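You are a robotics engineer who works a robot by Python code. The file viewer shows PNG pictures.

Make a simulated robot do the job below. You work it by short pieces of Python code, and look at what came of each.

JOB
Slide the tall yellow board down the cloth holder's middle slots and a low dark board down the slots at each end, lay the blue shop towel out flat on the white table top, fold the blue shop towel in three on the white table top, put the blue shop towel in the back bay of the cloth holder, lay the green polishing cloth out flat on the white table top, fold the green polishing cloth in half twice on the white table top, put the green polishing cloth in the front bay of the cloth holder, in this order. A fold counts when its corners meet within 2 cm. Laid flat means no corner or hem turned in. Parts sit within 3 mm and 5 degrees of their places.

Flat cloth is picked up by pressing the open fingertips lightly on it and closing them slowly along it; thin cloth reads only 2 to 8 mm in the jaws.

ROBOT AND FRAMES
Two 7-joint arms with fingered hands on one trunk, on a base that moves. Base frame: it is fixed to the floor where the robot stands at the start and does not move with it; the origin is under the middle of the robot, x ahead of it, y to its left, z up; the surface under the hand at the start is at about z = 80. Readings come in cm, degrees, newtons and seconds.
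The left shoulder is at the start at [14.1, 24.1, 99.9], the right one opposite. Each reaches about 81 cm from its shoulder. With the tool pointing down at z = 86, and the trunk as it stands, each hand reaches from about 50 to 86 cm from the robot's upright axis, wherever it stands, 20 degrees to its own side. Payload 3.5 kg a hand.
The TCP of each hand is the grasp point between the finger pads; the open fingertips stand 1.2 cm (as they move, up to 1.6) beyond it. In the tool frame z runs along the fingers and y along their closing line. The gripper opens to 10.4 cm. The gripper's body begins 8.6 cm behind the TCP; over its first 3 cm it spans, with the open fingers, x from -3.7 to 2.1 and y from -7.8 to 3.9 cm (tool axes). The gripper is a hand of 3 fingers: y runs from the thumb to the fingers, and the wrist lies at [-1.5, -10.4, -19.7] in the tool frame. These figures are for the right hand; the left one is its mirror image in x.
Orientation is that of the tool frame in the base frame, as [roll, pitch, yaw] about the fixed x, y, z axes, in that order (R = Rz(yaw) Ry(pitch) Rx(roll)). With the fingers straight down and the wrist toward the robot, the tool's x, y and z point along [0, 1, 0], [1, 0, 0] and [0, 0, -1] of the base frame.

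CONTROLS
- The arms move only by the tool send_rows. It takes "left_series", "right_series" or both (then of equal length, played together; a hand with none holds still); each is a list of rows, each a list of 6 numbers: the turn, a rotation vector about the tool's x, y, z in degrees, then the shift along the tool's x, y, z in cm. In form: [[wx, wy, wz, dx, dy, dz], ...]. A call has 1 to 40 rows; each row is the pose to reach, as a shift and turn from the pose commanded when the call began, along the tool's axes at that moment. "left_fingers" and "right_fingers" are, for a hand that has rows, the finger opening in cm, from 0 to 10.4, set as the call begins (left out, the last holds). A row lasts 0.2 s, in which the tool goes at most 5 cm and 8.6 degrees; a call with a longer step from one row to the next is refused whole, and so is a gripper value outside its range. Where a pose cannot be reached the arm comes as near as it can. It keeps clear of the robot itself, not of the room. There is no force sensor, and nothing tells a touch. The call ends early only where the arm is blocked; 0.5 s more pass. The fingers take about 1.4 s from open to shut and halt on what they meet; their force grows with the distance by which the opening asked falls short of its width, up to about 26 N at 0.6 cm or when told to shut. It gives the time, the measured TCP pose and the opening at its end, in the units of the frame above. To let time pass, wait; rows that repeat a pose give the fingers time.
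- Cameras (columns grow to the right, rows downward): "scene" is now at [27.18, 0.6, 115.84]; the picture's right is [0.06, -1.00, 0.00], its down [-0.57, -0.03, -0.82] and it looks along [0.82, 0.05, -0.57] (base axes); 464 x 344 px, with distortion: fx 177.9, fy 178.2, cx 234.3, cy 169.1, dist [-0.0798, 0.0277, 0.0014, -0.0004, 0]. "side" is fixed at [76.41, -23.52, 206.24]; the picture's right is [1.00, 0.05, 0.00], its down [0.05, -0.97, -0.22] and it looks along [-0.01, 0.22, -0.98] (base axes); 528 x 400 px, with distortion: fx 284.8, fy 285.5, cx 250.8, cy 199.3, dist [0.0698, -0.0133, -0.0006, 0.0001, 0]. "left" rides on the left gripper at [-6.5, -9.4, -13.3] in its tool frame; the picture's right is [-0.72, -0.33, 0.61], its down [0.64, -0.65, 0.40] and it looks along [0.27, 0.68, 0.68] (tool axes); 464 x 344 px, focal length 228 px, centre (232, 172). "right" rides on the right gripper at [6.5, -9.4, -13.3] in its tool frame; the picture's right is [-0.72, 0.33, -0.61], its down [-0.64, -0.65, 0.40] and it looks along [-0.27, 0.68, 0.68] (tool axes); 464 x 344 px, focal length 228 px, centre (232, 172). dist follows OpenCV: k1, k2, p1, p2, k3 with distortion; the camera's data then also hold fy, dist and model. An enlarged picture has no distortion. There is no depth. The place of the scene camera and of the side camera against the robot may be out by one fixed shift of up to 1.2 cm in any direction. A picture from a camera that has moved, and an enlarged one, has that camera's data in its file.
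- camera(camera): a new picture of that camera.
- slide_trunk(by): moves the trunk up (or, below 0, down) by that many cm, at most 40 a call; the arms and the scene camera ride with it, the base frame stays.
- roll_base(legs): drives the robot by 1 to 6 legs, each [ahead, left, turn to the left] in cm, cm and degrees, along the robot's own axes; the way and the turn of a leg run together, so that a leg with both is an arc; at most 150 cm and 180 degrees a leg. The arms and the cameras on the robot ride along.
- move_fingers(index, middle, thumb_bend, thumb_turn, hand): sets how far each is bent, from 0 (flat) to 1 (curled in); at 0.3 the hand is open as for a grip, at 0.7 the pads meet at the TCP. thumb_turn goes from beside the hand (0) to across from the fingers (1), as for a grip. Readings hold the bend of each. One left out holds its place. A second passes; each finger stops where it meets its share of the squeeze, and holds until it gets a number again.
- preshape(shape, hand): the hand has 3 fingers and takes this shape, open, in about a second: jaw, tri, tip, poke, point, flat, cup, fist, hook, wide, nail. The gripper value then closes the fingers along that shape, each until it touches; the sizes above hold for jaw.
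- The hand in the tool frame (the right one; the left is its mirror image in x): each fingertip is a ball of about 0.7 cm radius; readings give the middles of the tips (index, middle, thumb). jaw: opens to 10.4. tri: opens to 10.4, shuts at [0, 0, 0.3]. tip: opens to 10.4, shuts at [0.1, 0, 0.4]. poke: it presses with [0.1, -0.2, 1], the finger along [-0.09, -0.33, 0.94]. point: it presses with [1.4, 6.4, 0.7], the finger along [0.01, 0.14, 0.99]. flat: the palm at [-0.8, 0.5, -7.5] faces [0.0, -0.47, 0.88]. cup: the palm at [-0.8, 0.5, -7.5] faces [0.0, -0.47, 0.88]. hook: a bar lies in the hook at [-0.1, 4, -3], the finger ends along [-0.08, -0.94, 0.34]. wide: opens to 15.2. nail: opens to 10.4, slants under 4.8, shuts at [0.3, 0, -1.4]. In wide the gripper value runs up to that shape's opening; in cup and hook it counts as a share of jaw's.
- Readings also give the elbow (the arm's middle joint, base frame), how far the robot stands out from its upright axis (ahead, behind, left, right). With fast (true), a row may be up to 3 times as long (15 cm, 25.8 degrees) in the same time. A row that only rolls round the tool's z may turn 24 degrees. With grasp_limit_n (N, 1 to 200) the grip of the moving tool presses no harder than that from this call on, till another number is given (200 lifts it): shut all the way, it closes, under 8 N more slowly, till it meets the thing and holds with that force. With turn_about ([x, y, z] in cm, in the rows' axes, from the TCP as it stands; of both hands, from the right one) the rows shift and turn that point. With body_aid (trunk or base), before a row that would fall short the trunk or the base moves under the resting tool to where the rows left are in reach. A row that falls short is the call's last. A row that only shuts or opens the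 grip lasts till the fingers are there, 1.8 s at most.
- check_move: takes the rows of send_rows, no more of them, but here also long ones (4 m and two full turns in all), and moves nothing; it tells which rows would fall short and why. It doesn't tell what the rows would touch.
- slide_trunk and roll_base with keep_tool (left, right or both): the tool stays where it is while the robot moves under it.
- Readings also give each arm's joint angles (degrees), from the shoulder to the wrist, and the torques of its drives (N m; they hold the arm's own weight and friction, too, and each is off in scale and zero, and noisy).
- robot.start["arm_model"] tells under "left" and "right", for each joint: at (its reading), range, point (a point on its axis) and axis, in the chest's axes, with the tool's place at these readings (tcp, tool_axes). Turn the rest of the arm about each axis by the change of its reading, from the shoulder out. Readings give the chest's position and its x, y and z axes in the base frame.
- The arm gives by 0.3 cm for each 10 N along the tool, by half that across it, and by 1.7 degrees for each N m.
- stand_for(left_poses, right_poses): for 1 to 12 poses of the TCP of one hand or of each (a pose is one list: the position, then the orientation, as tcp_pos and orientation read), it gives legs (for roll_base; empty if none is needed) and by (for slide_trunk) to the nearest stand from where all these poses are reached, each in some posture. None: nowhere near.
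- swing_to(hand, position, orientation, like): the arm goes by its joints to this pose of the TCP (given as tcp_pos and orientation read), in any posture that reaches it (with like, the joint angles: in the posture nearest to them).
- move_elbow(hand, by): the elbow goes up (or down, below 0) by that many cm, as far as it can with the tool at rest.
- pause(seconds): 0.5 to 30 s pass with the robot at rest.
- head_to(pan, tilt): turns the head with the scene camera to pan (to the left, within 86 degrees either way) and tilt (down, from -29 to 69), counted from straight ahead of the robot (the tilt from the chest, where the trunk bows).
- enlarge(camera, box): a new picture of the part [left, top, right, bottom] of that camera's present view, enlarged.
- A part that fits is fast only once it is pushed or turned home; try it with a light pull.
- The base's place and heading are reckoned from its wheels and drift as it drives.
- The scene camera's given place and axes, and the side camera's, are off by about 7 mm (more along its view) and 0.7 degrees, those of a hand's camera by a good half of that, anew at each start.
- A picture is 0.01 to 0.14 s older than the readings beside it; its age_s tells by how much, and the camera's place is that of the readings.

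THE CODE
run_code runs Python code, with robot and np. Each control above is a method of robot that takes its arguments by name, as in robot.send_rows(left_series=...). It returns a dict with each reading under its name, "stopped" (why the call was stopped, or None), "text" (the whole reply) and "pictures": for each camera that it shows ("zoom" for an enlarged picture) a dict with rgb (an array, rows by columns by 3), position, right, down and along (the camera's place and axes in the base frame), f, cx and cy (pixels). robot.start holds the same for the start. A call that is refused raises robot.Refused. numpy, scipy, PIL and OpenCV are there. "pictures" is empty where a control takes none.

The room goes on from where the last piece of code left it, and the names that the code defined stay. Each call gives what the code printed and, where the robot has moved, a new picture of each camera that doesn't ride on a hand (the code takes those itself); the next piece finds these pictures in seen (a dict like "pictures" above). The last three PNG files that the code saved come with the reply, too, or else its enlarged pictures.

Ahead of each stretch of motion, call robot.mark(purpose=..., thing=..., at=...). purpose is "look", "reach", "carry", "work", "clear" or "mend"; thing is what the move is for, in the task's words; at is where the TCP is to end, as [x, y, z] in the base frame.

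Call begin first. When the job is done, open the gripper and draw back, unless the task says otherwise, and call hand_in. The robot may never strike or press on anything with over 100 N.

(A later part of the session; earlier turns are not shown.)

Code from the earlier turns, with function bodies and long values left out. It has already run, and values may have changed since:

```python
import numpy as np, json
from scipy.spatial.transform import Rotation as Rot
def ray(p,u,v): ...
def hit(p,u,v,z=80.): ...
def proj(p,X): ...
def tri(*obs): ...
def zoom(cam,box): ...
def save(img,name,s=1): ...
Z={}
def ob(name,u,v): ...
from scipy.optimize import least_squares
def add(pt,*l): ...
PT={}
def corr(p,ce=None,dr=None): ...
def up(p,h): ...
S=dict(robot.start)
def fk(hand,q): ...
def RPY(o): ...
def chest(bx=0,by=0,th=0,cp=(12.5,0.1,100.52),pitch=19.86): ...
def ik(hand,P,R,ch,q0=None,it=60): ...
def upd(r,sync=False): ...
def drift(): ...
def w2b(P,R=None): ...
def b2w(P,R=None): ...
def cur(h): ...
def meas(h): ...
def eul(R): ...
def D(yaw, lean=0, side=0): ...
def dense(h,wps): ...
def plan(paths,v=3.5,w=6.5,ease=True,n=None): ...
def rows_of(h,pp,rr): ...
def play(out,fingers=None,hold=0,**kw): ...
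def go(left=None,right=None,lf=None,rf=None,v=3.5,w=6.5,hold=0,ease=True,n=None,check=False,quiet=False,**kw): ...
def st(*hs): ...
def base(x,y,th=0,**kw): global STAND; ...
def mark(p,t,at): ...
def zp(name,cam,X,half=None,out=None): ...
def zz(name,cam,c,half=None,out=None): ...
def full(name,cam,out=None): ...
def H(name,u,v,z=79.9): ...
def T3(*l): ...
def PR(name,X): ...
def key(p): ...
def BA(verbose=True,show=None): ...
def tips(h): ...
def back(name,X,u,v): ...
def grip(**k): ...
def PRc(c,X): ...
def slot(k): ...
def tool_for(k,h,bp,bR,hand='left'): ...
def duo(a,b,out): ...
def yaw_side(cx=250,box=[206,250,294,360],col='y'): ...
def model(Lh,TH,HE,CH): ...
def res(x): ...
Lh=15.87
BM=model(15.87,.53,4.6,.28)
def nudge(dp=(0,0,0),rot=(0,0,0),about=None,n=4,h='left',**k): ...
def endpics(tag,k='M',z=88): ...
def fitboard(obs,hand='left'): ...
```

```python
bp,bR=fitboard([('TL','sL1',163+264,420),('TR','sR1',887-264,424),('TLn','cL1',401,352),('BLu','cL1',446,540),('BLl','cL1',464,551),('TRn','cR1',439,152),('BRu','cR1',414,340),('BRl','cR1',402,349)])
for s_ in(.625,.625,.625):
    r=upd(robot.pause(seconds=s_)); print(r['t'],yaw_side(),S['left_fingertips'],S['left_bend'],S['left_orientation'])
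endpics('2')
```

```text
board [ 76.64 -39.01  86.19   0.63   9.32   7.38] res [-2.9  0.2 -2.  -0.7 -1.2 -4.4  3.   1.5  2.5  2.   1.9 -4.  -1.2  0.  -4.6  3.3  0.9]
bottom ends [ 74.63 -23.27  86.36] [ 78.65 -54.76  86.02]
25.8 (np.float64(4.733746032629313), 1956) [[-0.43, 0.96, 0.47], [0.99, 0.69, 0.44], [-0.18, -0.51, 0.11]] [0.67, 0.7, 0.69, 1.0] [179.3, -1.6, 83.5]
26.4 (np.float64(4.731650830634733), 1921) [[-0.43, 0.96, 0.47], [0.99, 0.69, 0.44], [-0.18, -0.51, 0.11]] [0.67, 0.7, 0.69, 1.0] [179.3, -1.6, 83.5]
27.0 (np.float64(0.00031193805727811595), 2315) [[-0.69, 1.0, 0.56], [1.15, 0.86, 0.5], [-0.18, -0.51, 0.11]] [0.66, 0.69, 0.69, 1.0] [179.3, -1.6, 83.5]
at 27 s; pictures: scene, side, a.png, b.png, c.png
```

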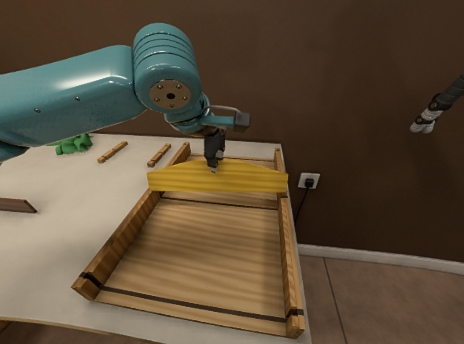

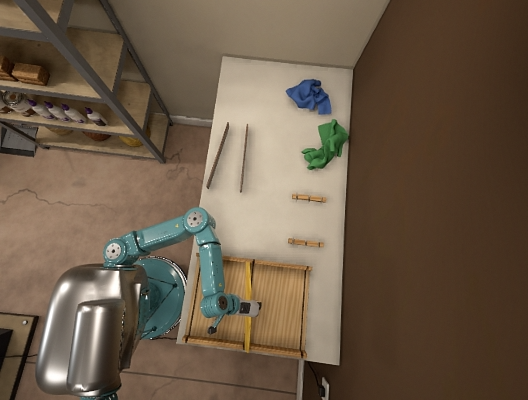

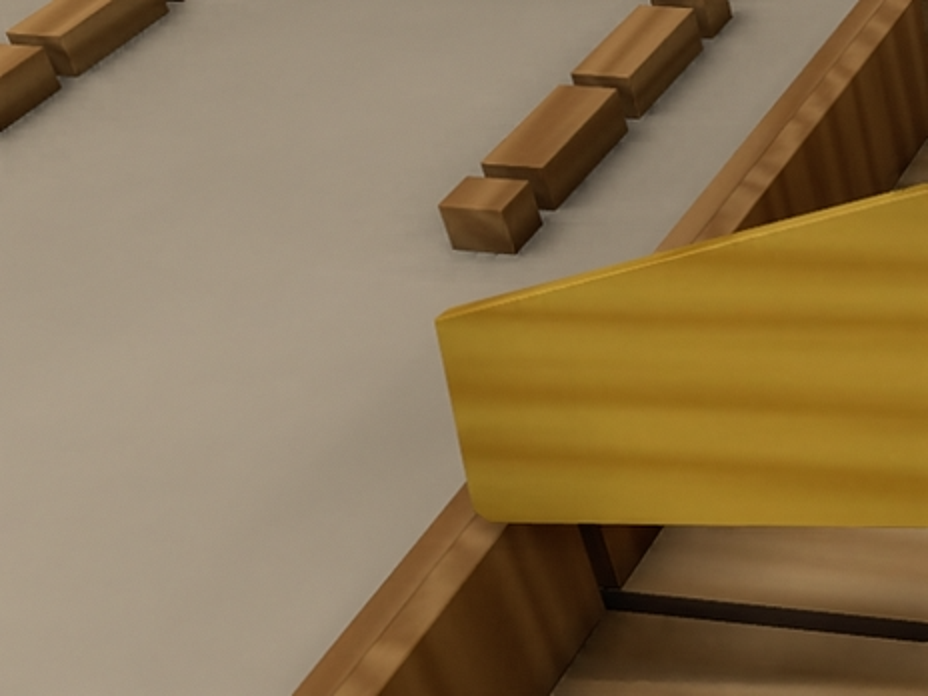

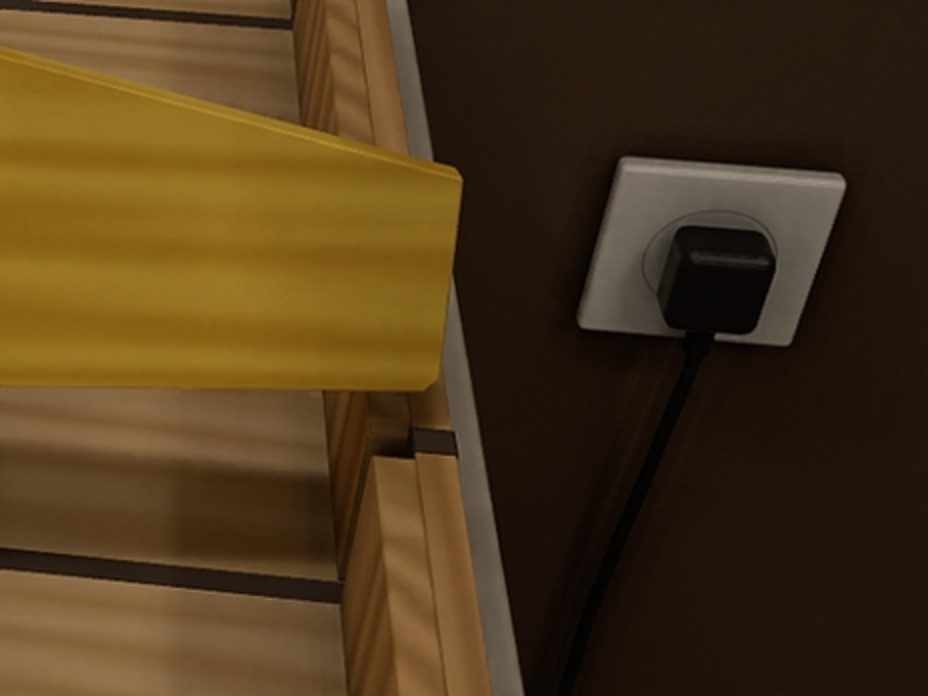

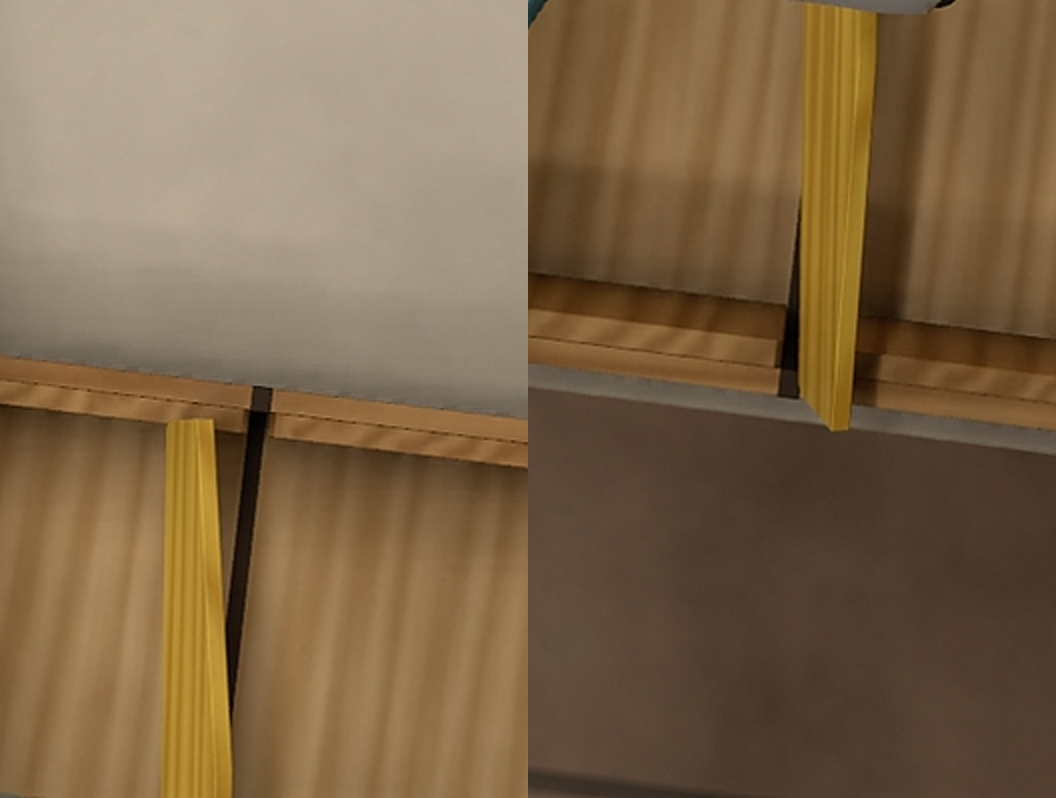

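```python
bp,bR=fitboard([('TL','sL2',205+264,419),('TR','sR2',840-264,431),('TLn','cL2',434,321),('BLu','cL2',474,511),('BLl','cL2',491,522),('TRn','cR2',463,180),('BRu','cR2',438,381),('BRl','cR2',426,390)])
p,R=tool_for('M',.7,bp,bR); print(p,eul(R))
mark('mend','tall yellow board',p)
p0,R0=cur('left')
go(left=[(p,R)],n=7,grasp_limit_n=7,hold=1)
print(yaw_side(),S['left_fingertips'],S['left_bend'])
for s_ in(.625,.625):
    r=upd(robot.pause(seconds=s_)); print(r['t'],yaw_side(),S['left_fingertips'],S['left_bend'],S['left_orientation'])
endpics('3')
```

```text
board [ 76.4  -39.08  86.24  -0.57  12.2    2.13] res [-2.9  0.7 -1.3 -1.4 -0.2 -3.9  2.2  0.9  1.5  2.2  1.1 -2.7  0.1 -0.7 -4.1  2.7  1.2]
bottom ends [ 75.77 -23.23  86.09] [ 77.02 -54.94  86.4 ]
[ 77.53 -38.47  92.29] [167.14  -4.27  77.79]
left t 28.9 [ 77.53 -38.45  92.28] [167.2   -4.2   77.75] err [ 0.    0.02 -0.01] [-0.05  0.07 -0.04] w 0.19 q [119  32 -82 115  54 -85  68] elb [ 58.  -7. 105.]
(np.float64(-9.173108891093621), 1159) [[-0.64, 0.79, 0.52], [1.07, 0.9, 0.43], [-0.11, -0.68, 0.22]] [0.67, 0.68, 0.68, 1.0]
29.5 (np.float64(-9.340826425411894), 1167) [[-0.64, 0.79, 0.52], [1.07, 0.9, 0.43], [-0.11, -0.68, 0.22]] [0.67, 0.68, 0.68, 1.0] [167.3, -4.3, 77.9]
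30.1 (np.float64(-9.081069592327967), 1169) [[-0.64, 0.79, 0.52], [1.07, 0.9, 0.43], [-0.11, -0.68, 0.22]] [0.67, 0.68, 0.68, 1.0] [167.3, -4.3, 77.9]
at 30 s; pictures: scene, side, a.png, b.png, c.png
```

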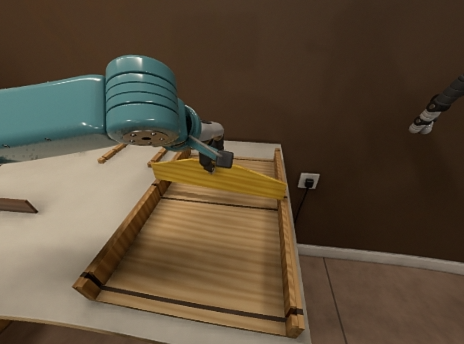

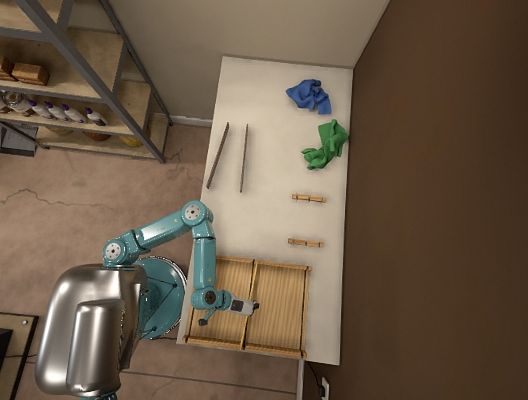

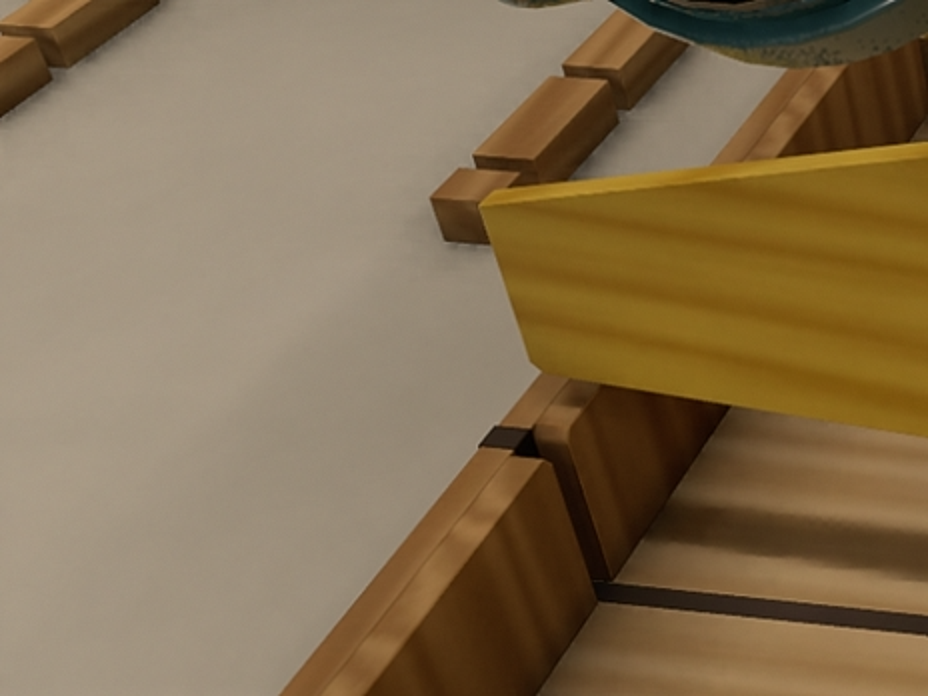

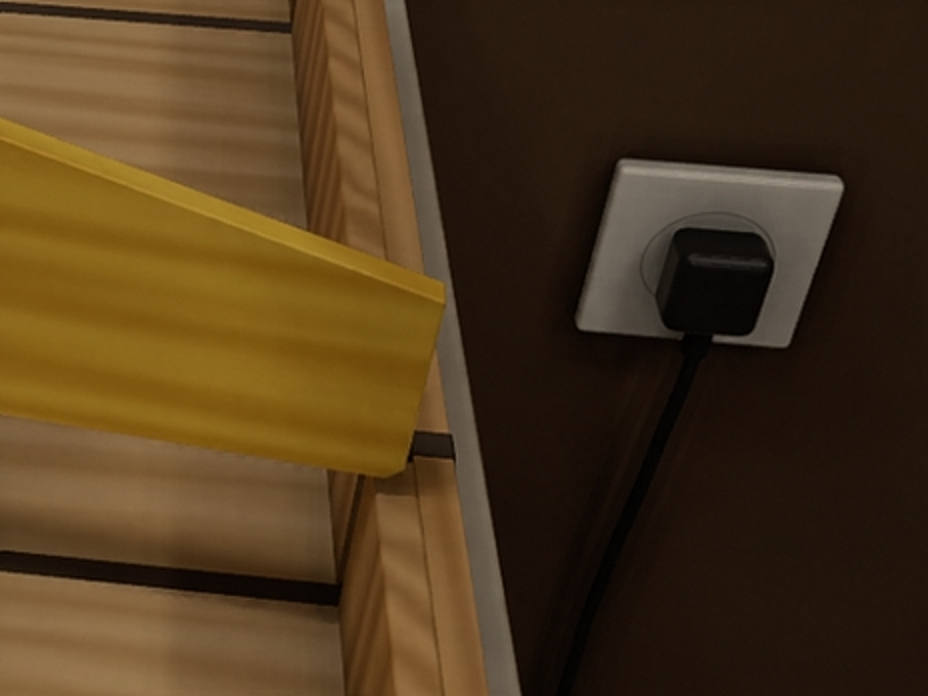

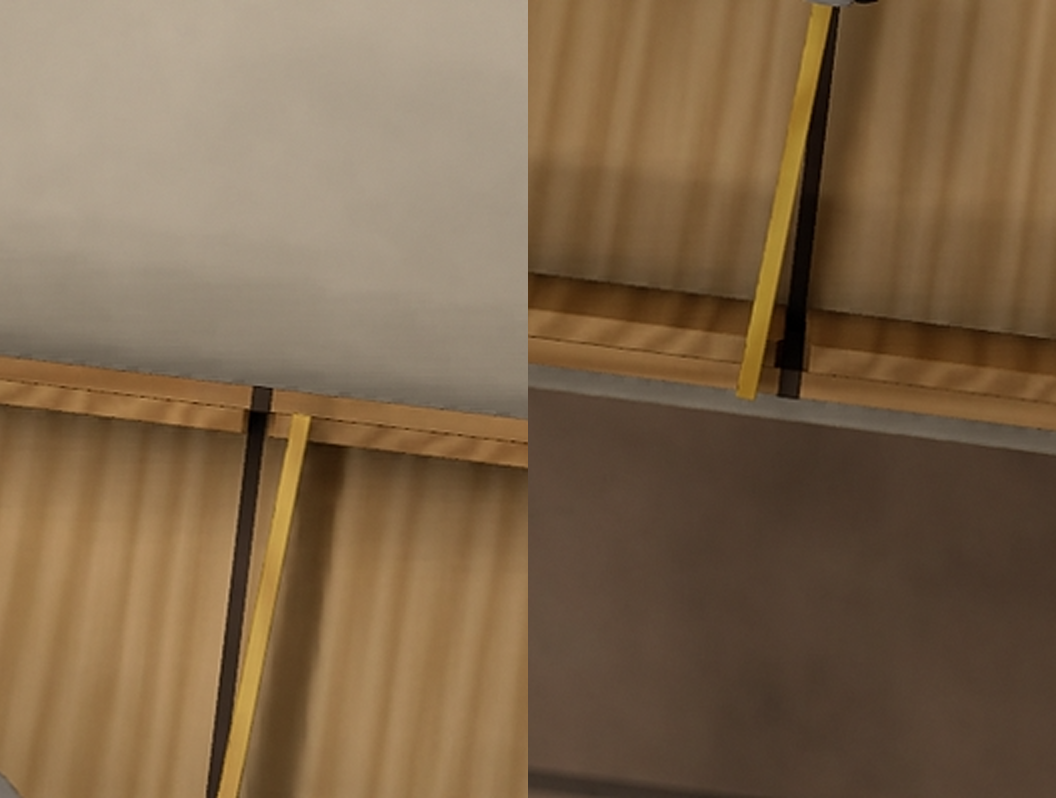

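```python
bp,bR=fitboard([('TL','sL3',302+264,416),('TR','sR3',746.5-264,399),('TLn','cL3',479,207),('TLf','cL3',492,191),('BLu','cL3',530,361),('BLl','cL3',548,373),('TRn','cR3',445,305),('TRf','cR3',444,284),('BRu','cR3',404,468),('BRl','cR3',387,477)])
p,R=tool_for('M',.4,bp,bR); print(p,eul(R))
mark('carry','tall yellow board',p)
go(left=[(p,R)],n=6,hold=1)
endpics('4')
```

```text
board [ 77.75 -38.49  86.11   1.15  -2.98  -8.67] res [-3.7 -0.8 -0.2 -1.6 -1.3 -2.2  0.5 -1.   3.9  1.6  0.8  1.   1.1 -1.5  1.7 -0.4 -2.1  1.4 -2.7 -0.1 -0.3]
bottom ends [ 80.13 -22.8   86.43] [ 75.38 -54.17  85.79]
[ 77.67 -38.58  92.05] [170.05  -2.93  82.22]
left t 31.6 [ 77.8  -38.68  92.13] [169.9   -2.7   82.45] err [ 0.13 -0.1   0.08] [-0.25 -0.11  0.22] w 0.19 q [119  30 -81 112  56 -88  72] elb [ 58.  -8. 104.]
at 32 s; pictures: scene, side, a.png, b.png, c.png
```

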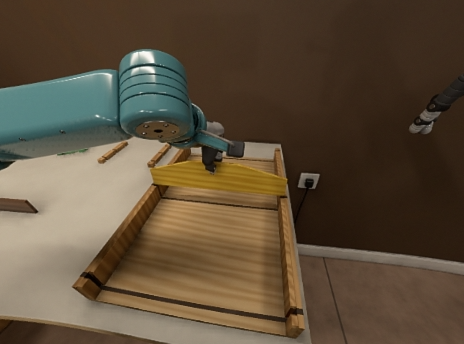

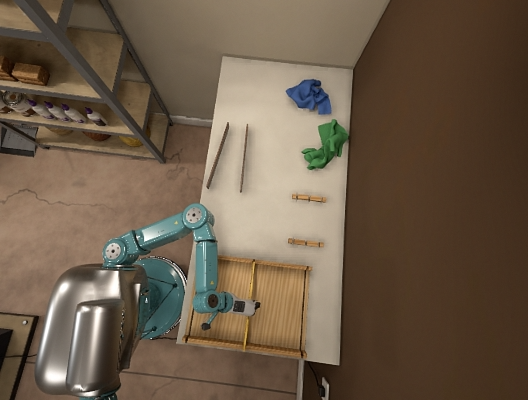

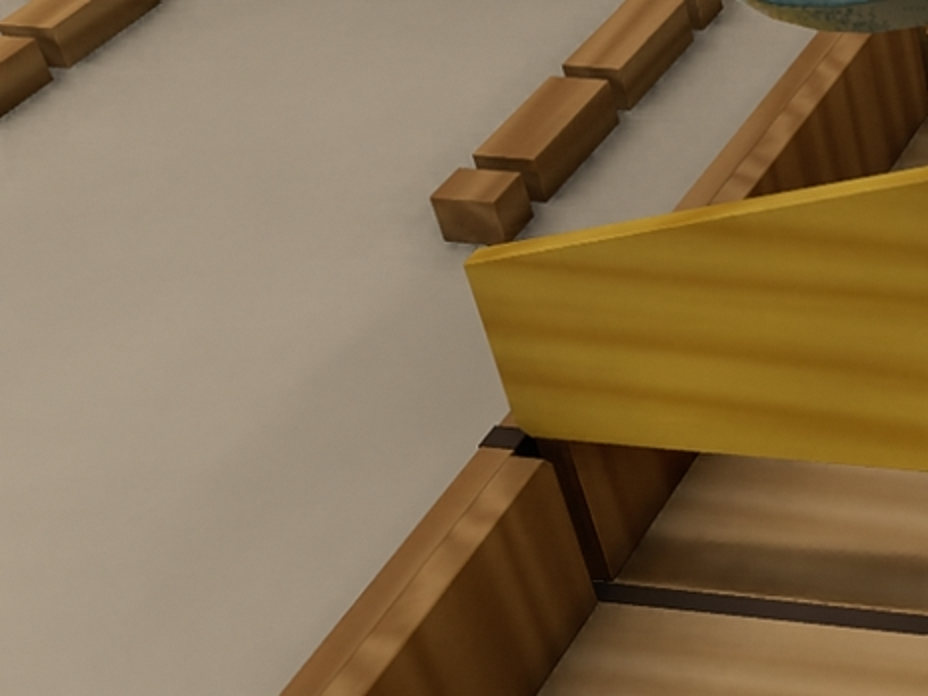

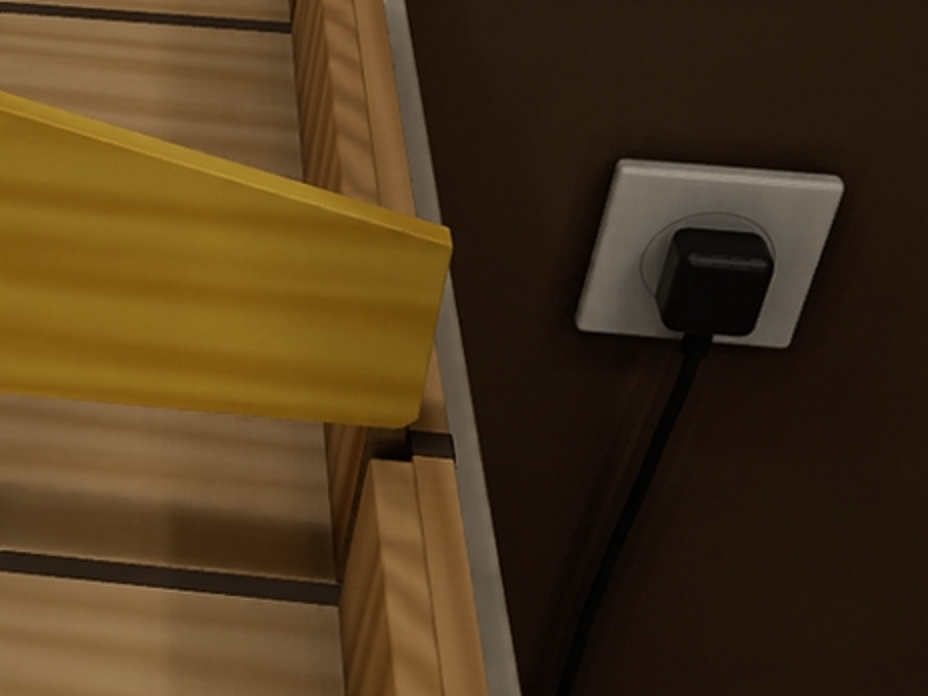

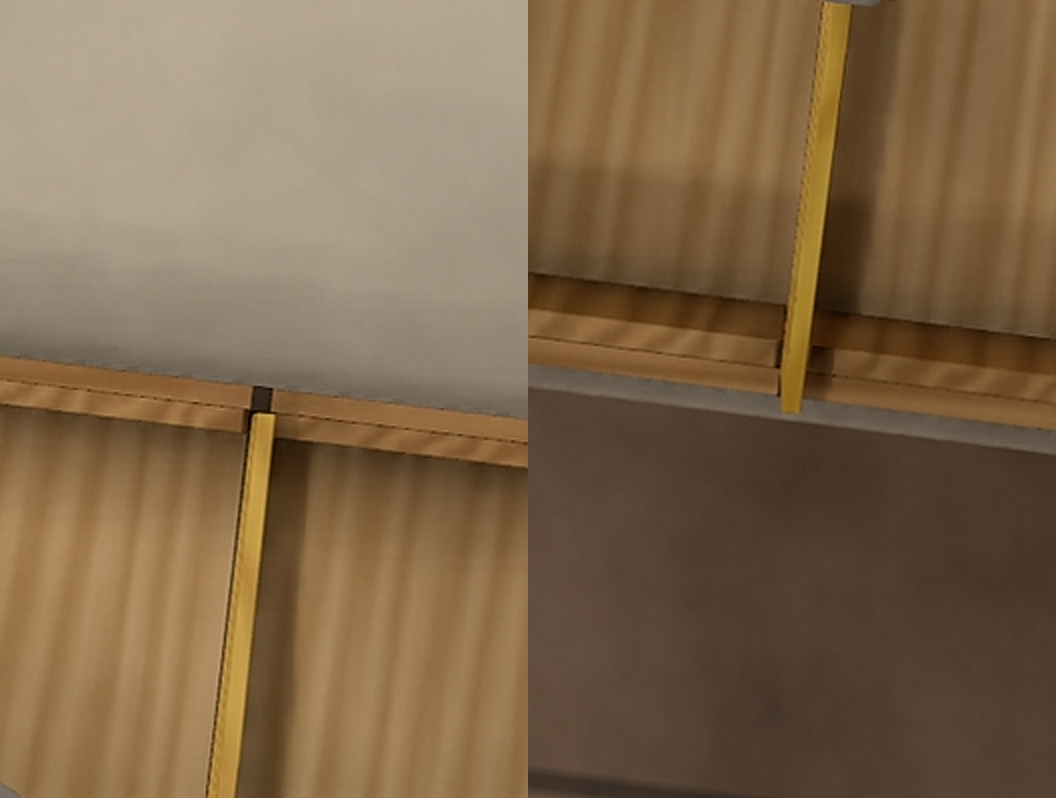

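```python
bp,bR=fitboard([('TL','sL4',266+264,414),('TR','sR4',790.5-264,412),('TLn','cL4',464,266),('TLf','cL4',477,250),('BLu','cL4',517,425),('BLl','cL4',534,436),('TRn','cR4',452,248),('TRf','cR4',449,228),('BRu','cR4',417,419),('BRl','cR4',402,428)])
c,Rs=slot('M'); print(c,bp-c)
d=(c-bp)*[1,1,0]; d=np.clip(d,-.15,.15)
p,R=cur('left'); mark('carry','tall yellow board',p+d-[0,0,2.4])
go(left=[(p+d-[0,0,.3],R),(p+d-[0,0,2.4],R)],n=8)
endpics('5',z=86)
```

```text
board [ 77.64 -38.73  85.87  -0.51  -0.34  -4.06] res [-3.  -0.1 -0.5  0.2 -1.3 -2.4 -0.7 -1.2  3.4  1.5  2.   1.4  0.8 -2.   0.7 -0.1 -1.3  0.8 -3.3  1.1 -0. ]
bottom ends [ 78.76 -22.9   85.73] [ 76.51 -54.56  86.01]
[ 77.57 -38.68  85.47] [ 0.07 -0.05  0.4 ]
left t 33.7 [ 77.74 -38.59  89.73] [169.9   -2.7   82.35] err [ 0.14 -0.06  0.08] [-0.25 -0.11  0.12] w 0.22 q [116  30 -83 114  53 -87  73] elb [ 58.  -8. 103.]
at 34 s; pictures: scene, side, a.png, b.png, c.png
```

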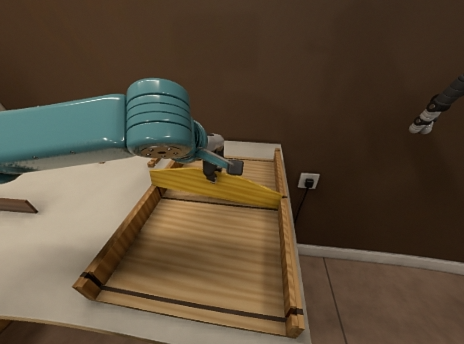

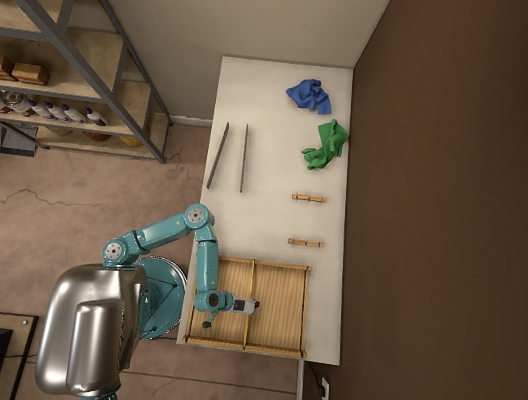

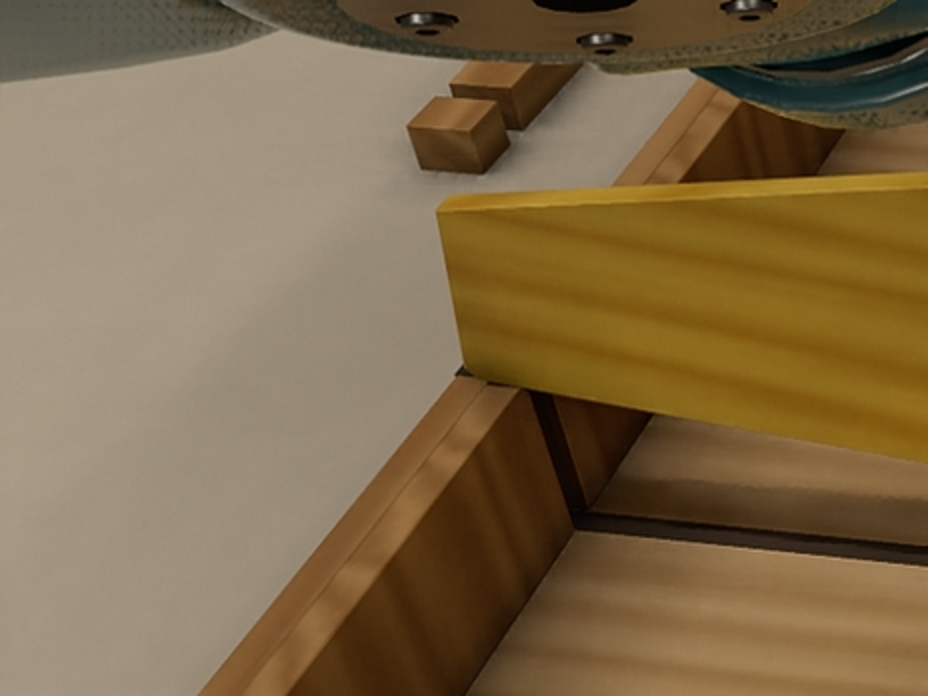

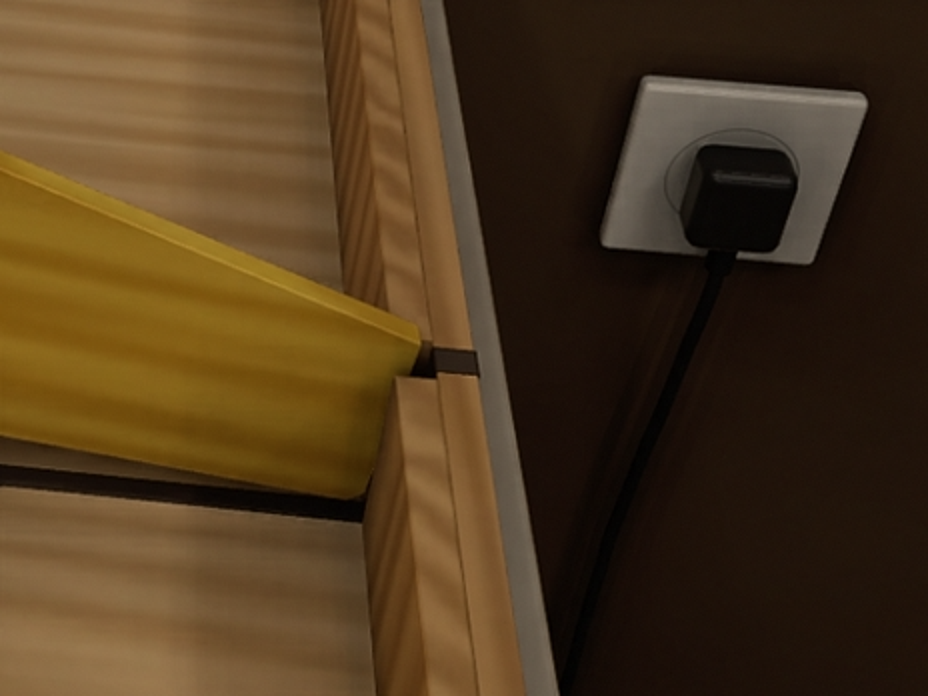

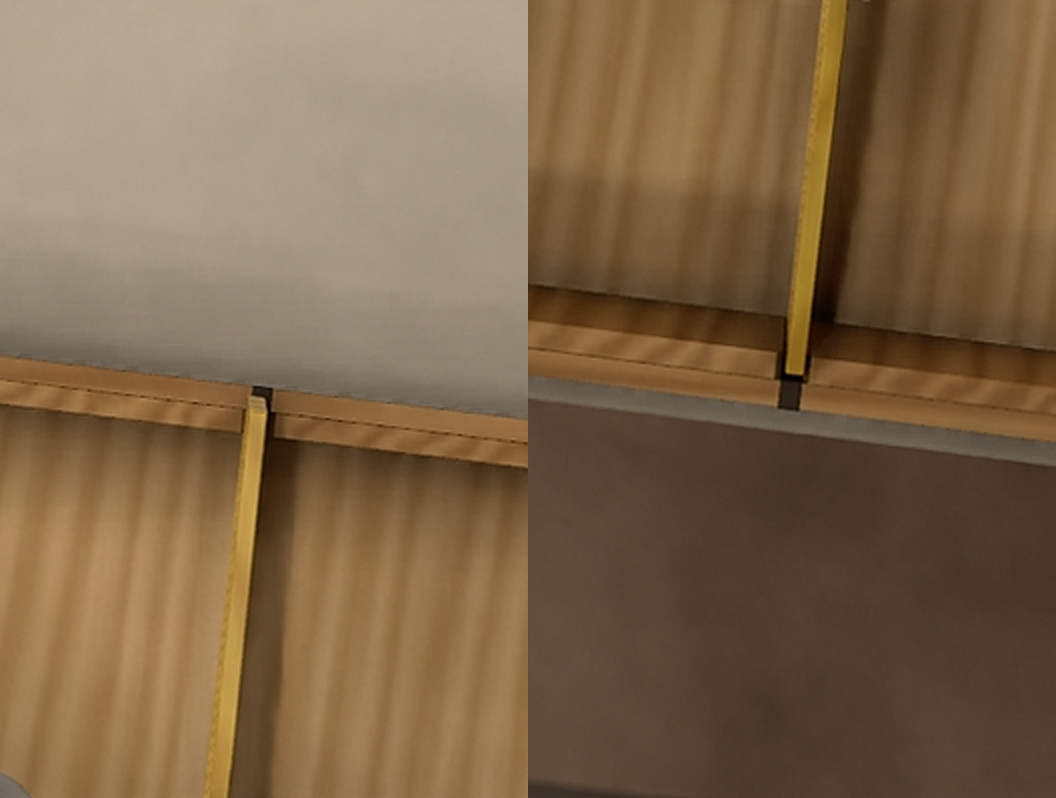

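```python
bp,bR=fitboard([('TL','sL5',257+264,412),('TR','sR5',796-264,376),('TLn','cL5',436,211),('TLf','cL5',448,195),('BLu','cL5',464,366),('BLl','cL5',480,379),('TRn','cR5',420,345),('TRf','cR5',417,327),('BRu','cR5',364,490),('BRl','cR5',348,499)])
c,Rs=slot('M')
for k in('TL','TR','BLu','BLl','BRu','BRl'): print(k,Rs.T@(bp+bR@BM[k]-c))
# inner faces of outer walls / inner walls
for n,u,v in[('cR5',437,373),('cR5',476,376),('cR5',396,377),('cL5',455,375),('sL5',251+264,409),('sL5',253+264,386),('sL5',243+264,432),('sR5',780-264,380),('sR5',778-264,408),('sR5',777-264,352)]: print(n,Rs.T@(H(n,u,v,c[2])-c))
```

```text
board [ 77.54 -37.96  83.53   7.36  -0.36  -3.53] res [-3.1  0.9 -1.7 -2.5 -0.9 -1.9  0.6 -1.   3.   2.   1.5  1.   1.6 -1.3  2.1 -2.  -2.8  2.  -3.8 -0.5 -0. ]
bottom ends [ 78.5  -22.25  85.56] [ 76.59 -53.67  81.49]
TL [-0.25 15.86  4.65]
TR [  0.05 -15.61   0.58]
BLu [-0.49 16.41  0.36]
BLl [-0.49 16.17  0.05]
BRu [ -0.19 -15.06  -3.71]
BRl [ -0.19 -14.75  -3.95]
cR5 [ -0.38 -15.99   0.  ]
cR5 [ -0.36 -16.73   0.  ]
cR5 [ -0.6  -15.18   0.  ]
cL5 [-0.36 16.87  0.  ]
sL5 [-0.31 16.02  0.  ]
sL5 [-0.33 16.8   0.  ]
sL5 [-0.49 15.23  0.  ]
sR5 [ -0.37 -16.01   0.  ]
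sR5 [ -0.33 -16.83   0.  ]
sR5 [ -0.57 -15.2    0.  ]
at 34 s; pictures: none, as the robot has not moved
```

```python
# target: tilt 2 deg, left bottom just above the wall top
Rt=Rs@RPY([2.0,0,0]); left_corner=c+Rs@[0.0,15.85,0.12]
bt=left_corner-Rt@[0,Lh,0]
p,R=cur('left'); dR=Rt@RPY([eul(bR)[0],0,eul(bR)[2]]).T
pt=bt+dR@(p-bp); print(pt-p,Rot.from_matrix(dR).as_rotvec(degrees=True))
mark('mend','tall yellow board',pt)
go(left=[(pt,dR@R)],n=7)
endpics('6',z=87)
```

```text
[ 0.06 -0.16  1.54] [-5.35  0.35 -0.49]
left t 35.4 [ 77.7  -38.59  91.22] [169.6    2.5   81.95] err [0.04 0.09 0.03] [-0.09 -0.04  0.22] w 0.22 q [116  32 -80 114  55 -84  73] elb [ 58.  -7. 103.]
at 35 s; pictures: scene, side, a.png, b.png, c.png
```

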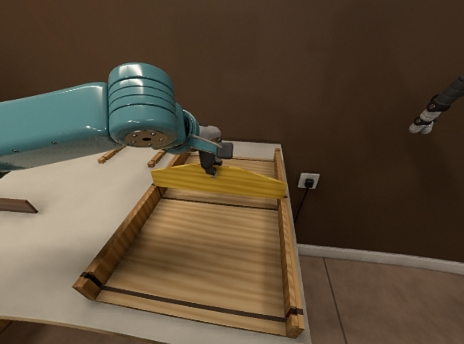

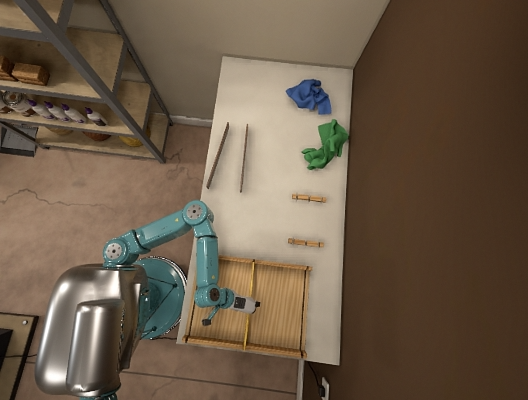

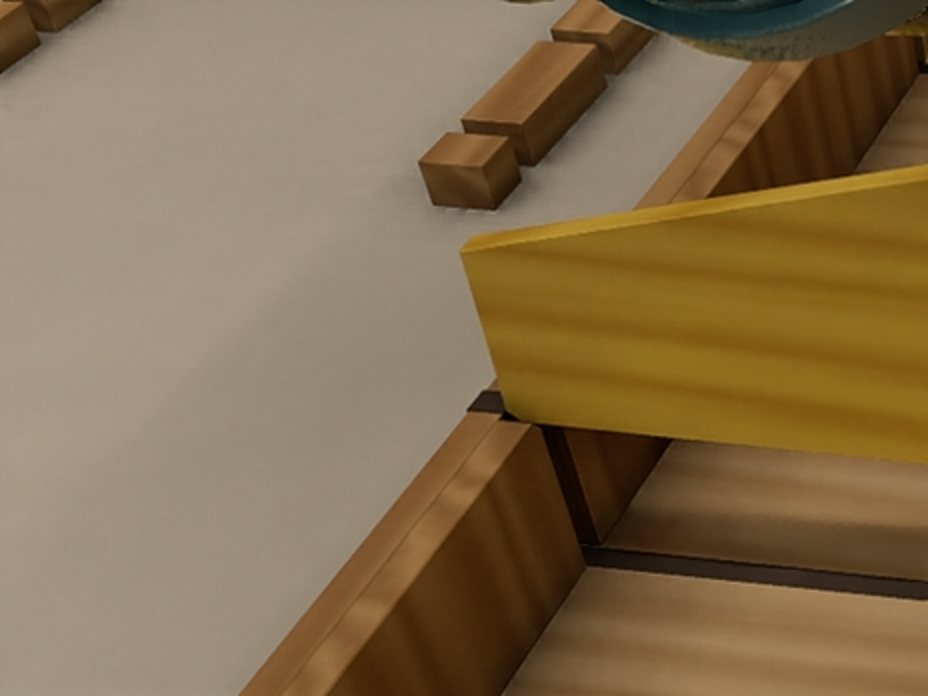

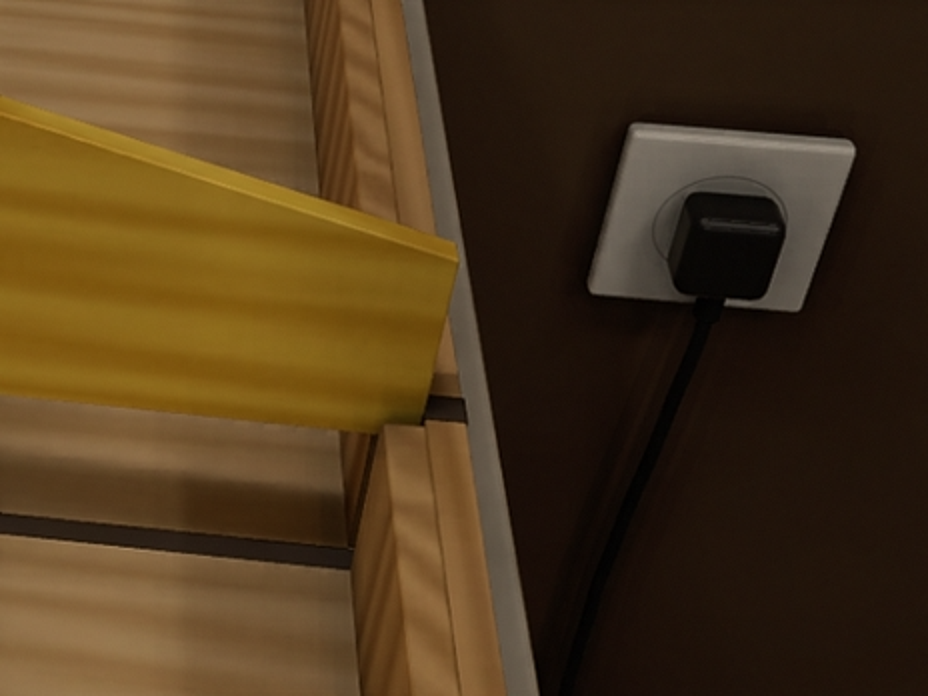

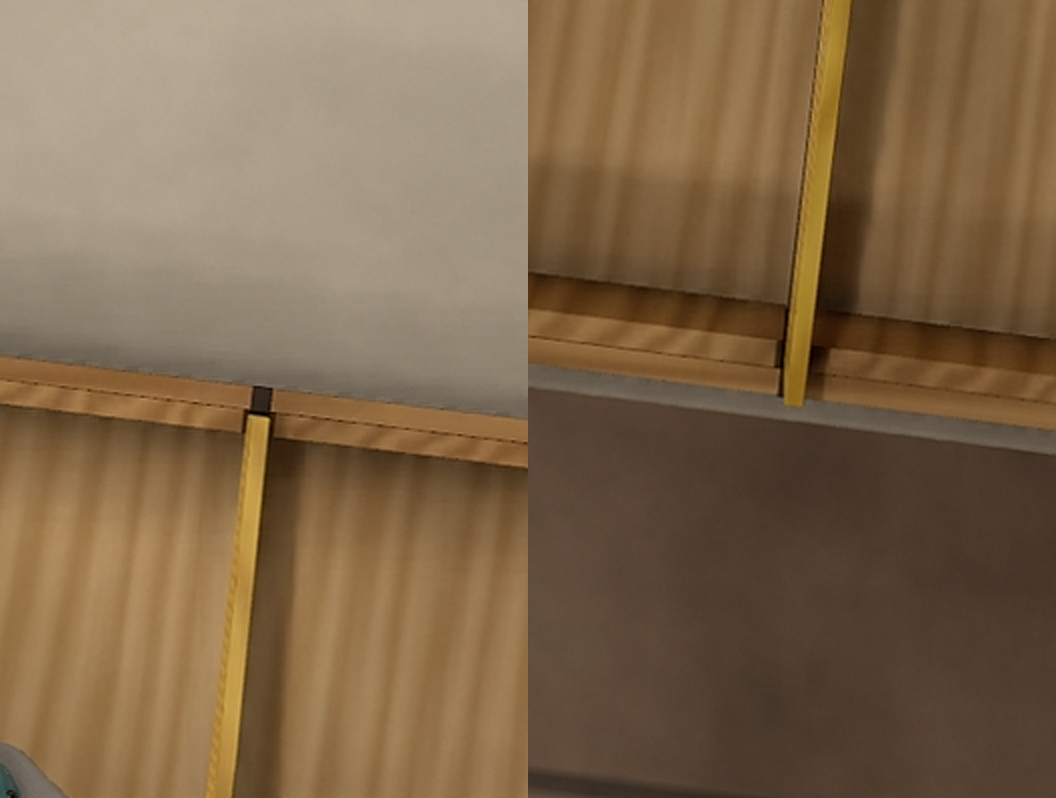

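```python
mark('carry','tall yellow board',[77.7,-38.5,90.3])
nudge((0,0,-.35),(-2.0,0,0),about=c+Rs@[0,-15.9,-.6],n=6,grasp_limit_n=11)
endpics('7',z=87)
```

```text
left t 36.9 [ 77.79 -38.48  90.35] [169.2    4.2   81.95] err [ 0.13 -0.01  0.06] [ 0.17 -0.19  0.25] w 0.28 q [114  34 -79 115  54 -82  74] elb [ 57.  -6. 102.]
at 37 s; pictures: scene, side, a.png, b.png, c.png
```

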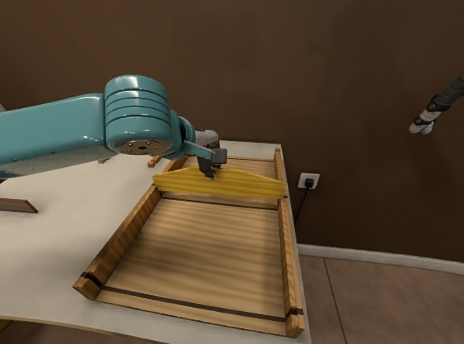

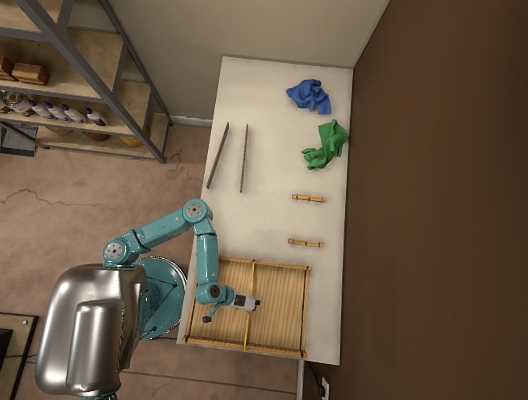

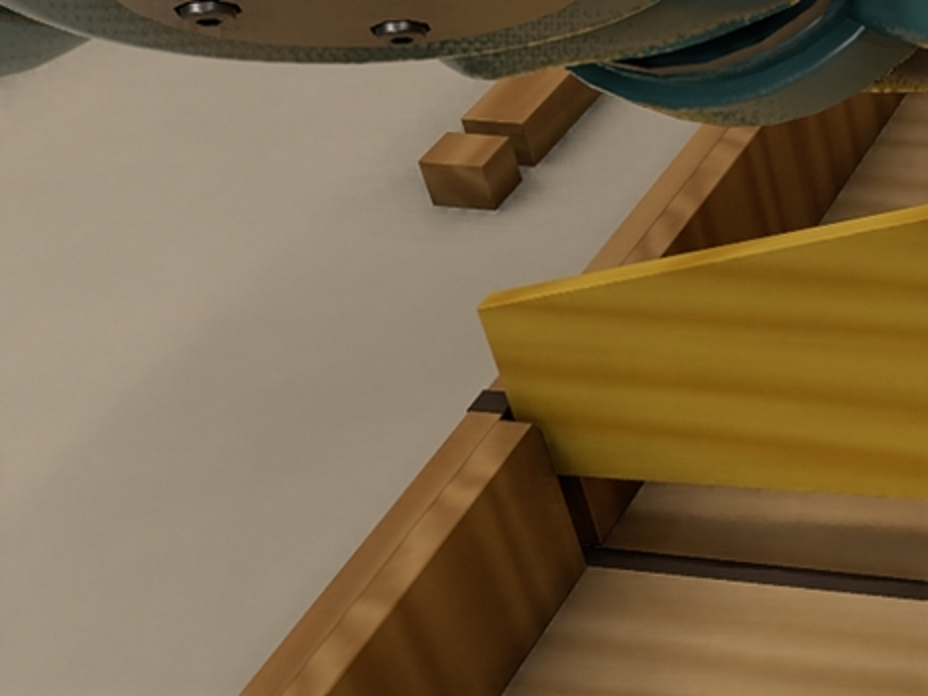

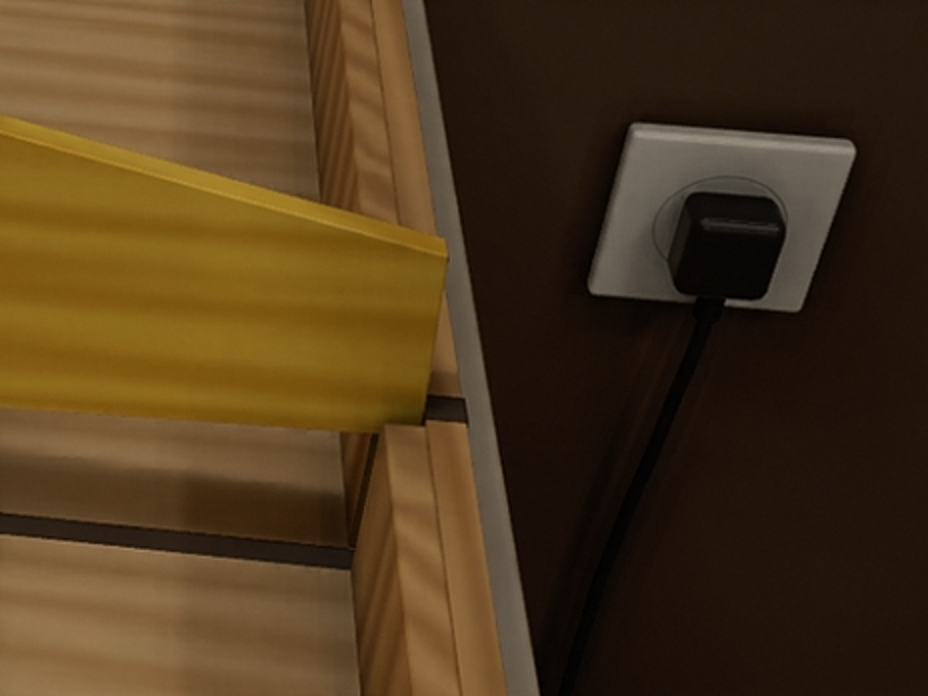

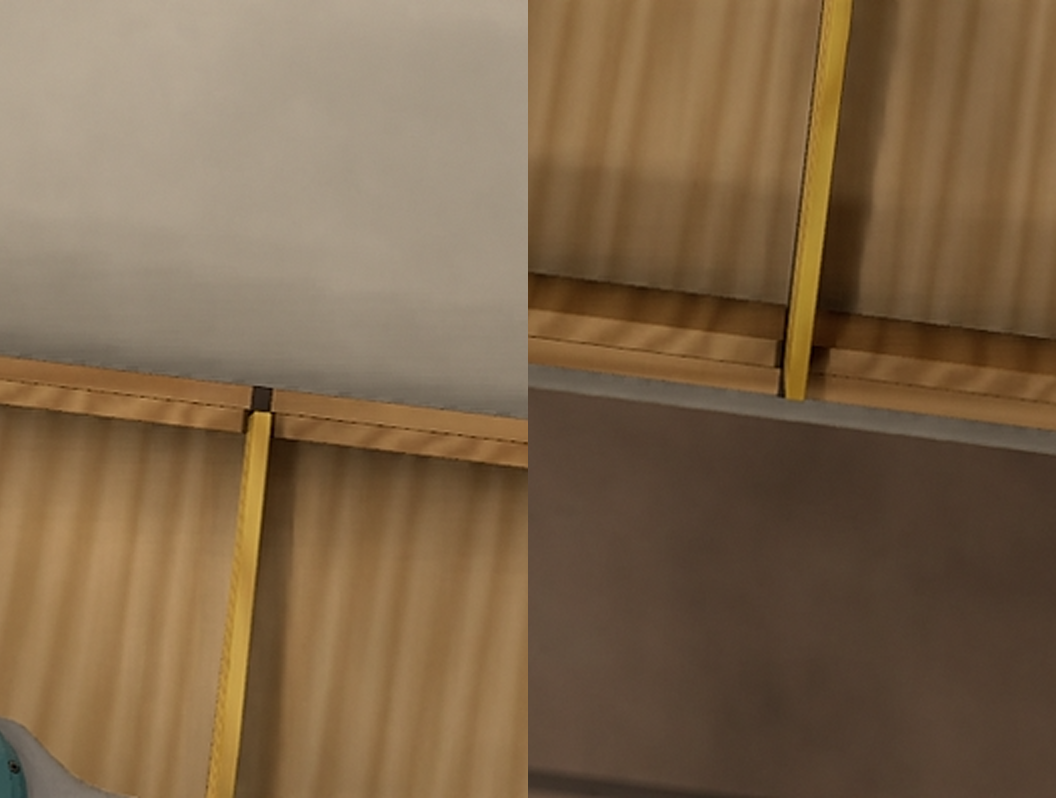

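```python
def hitplane(name,u,v,P0,n):
    o,d=ray(corr(Z[name]),(u+.5)/2-.5,(v+.5)/2-.5); return o+d*((P0-o)@n)/(d@n)
for n,u,v in[('cL7',587,566),('cR7',351,569),('cL7',478,310),('cR7',447,259)]: print(Rs.T@(hitplane(n,u,v,c+Rs@[-.3,0,0],Rs[:,0])-c))
mark('carry','tall yellow board',[77.6,-38.5,86.9])
nudge((-.1,0,-1.8),(0.8,0,0),about=c,n=5)
endpics('8',z=85)
```

```text
[-0.3  15.28 -4.52]
[ -0.3  -15.17  -4.45]
[-0.3  15.84  2.82]
[ -0.3  -15.72   4.01]
left t 38.1 [ 77.63 -38.41  89.32] [168.9    3.8   82.05] err [0.07 0.13 0.83] [-0.28 -0.54  0.37] w 0.34 q [113  34 -81 116  52 -82  76] elb [ 57.  -6. 102.]
at 38 s; pictures: scene, side, a.png, b.png, c.png
```

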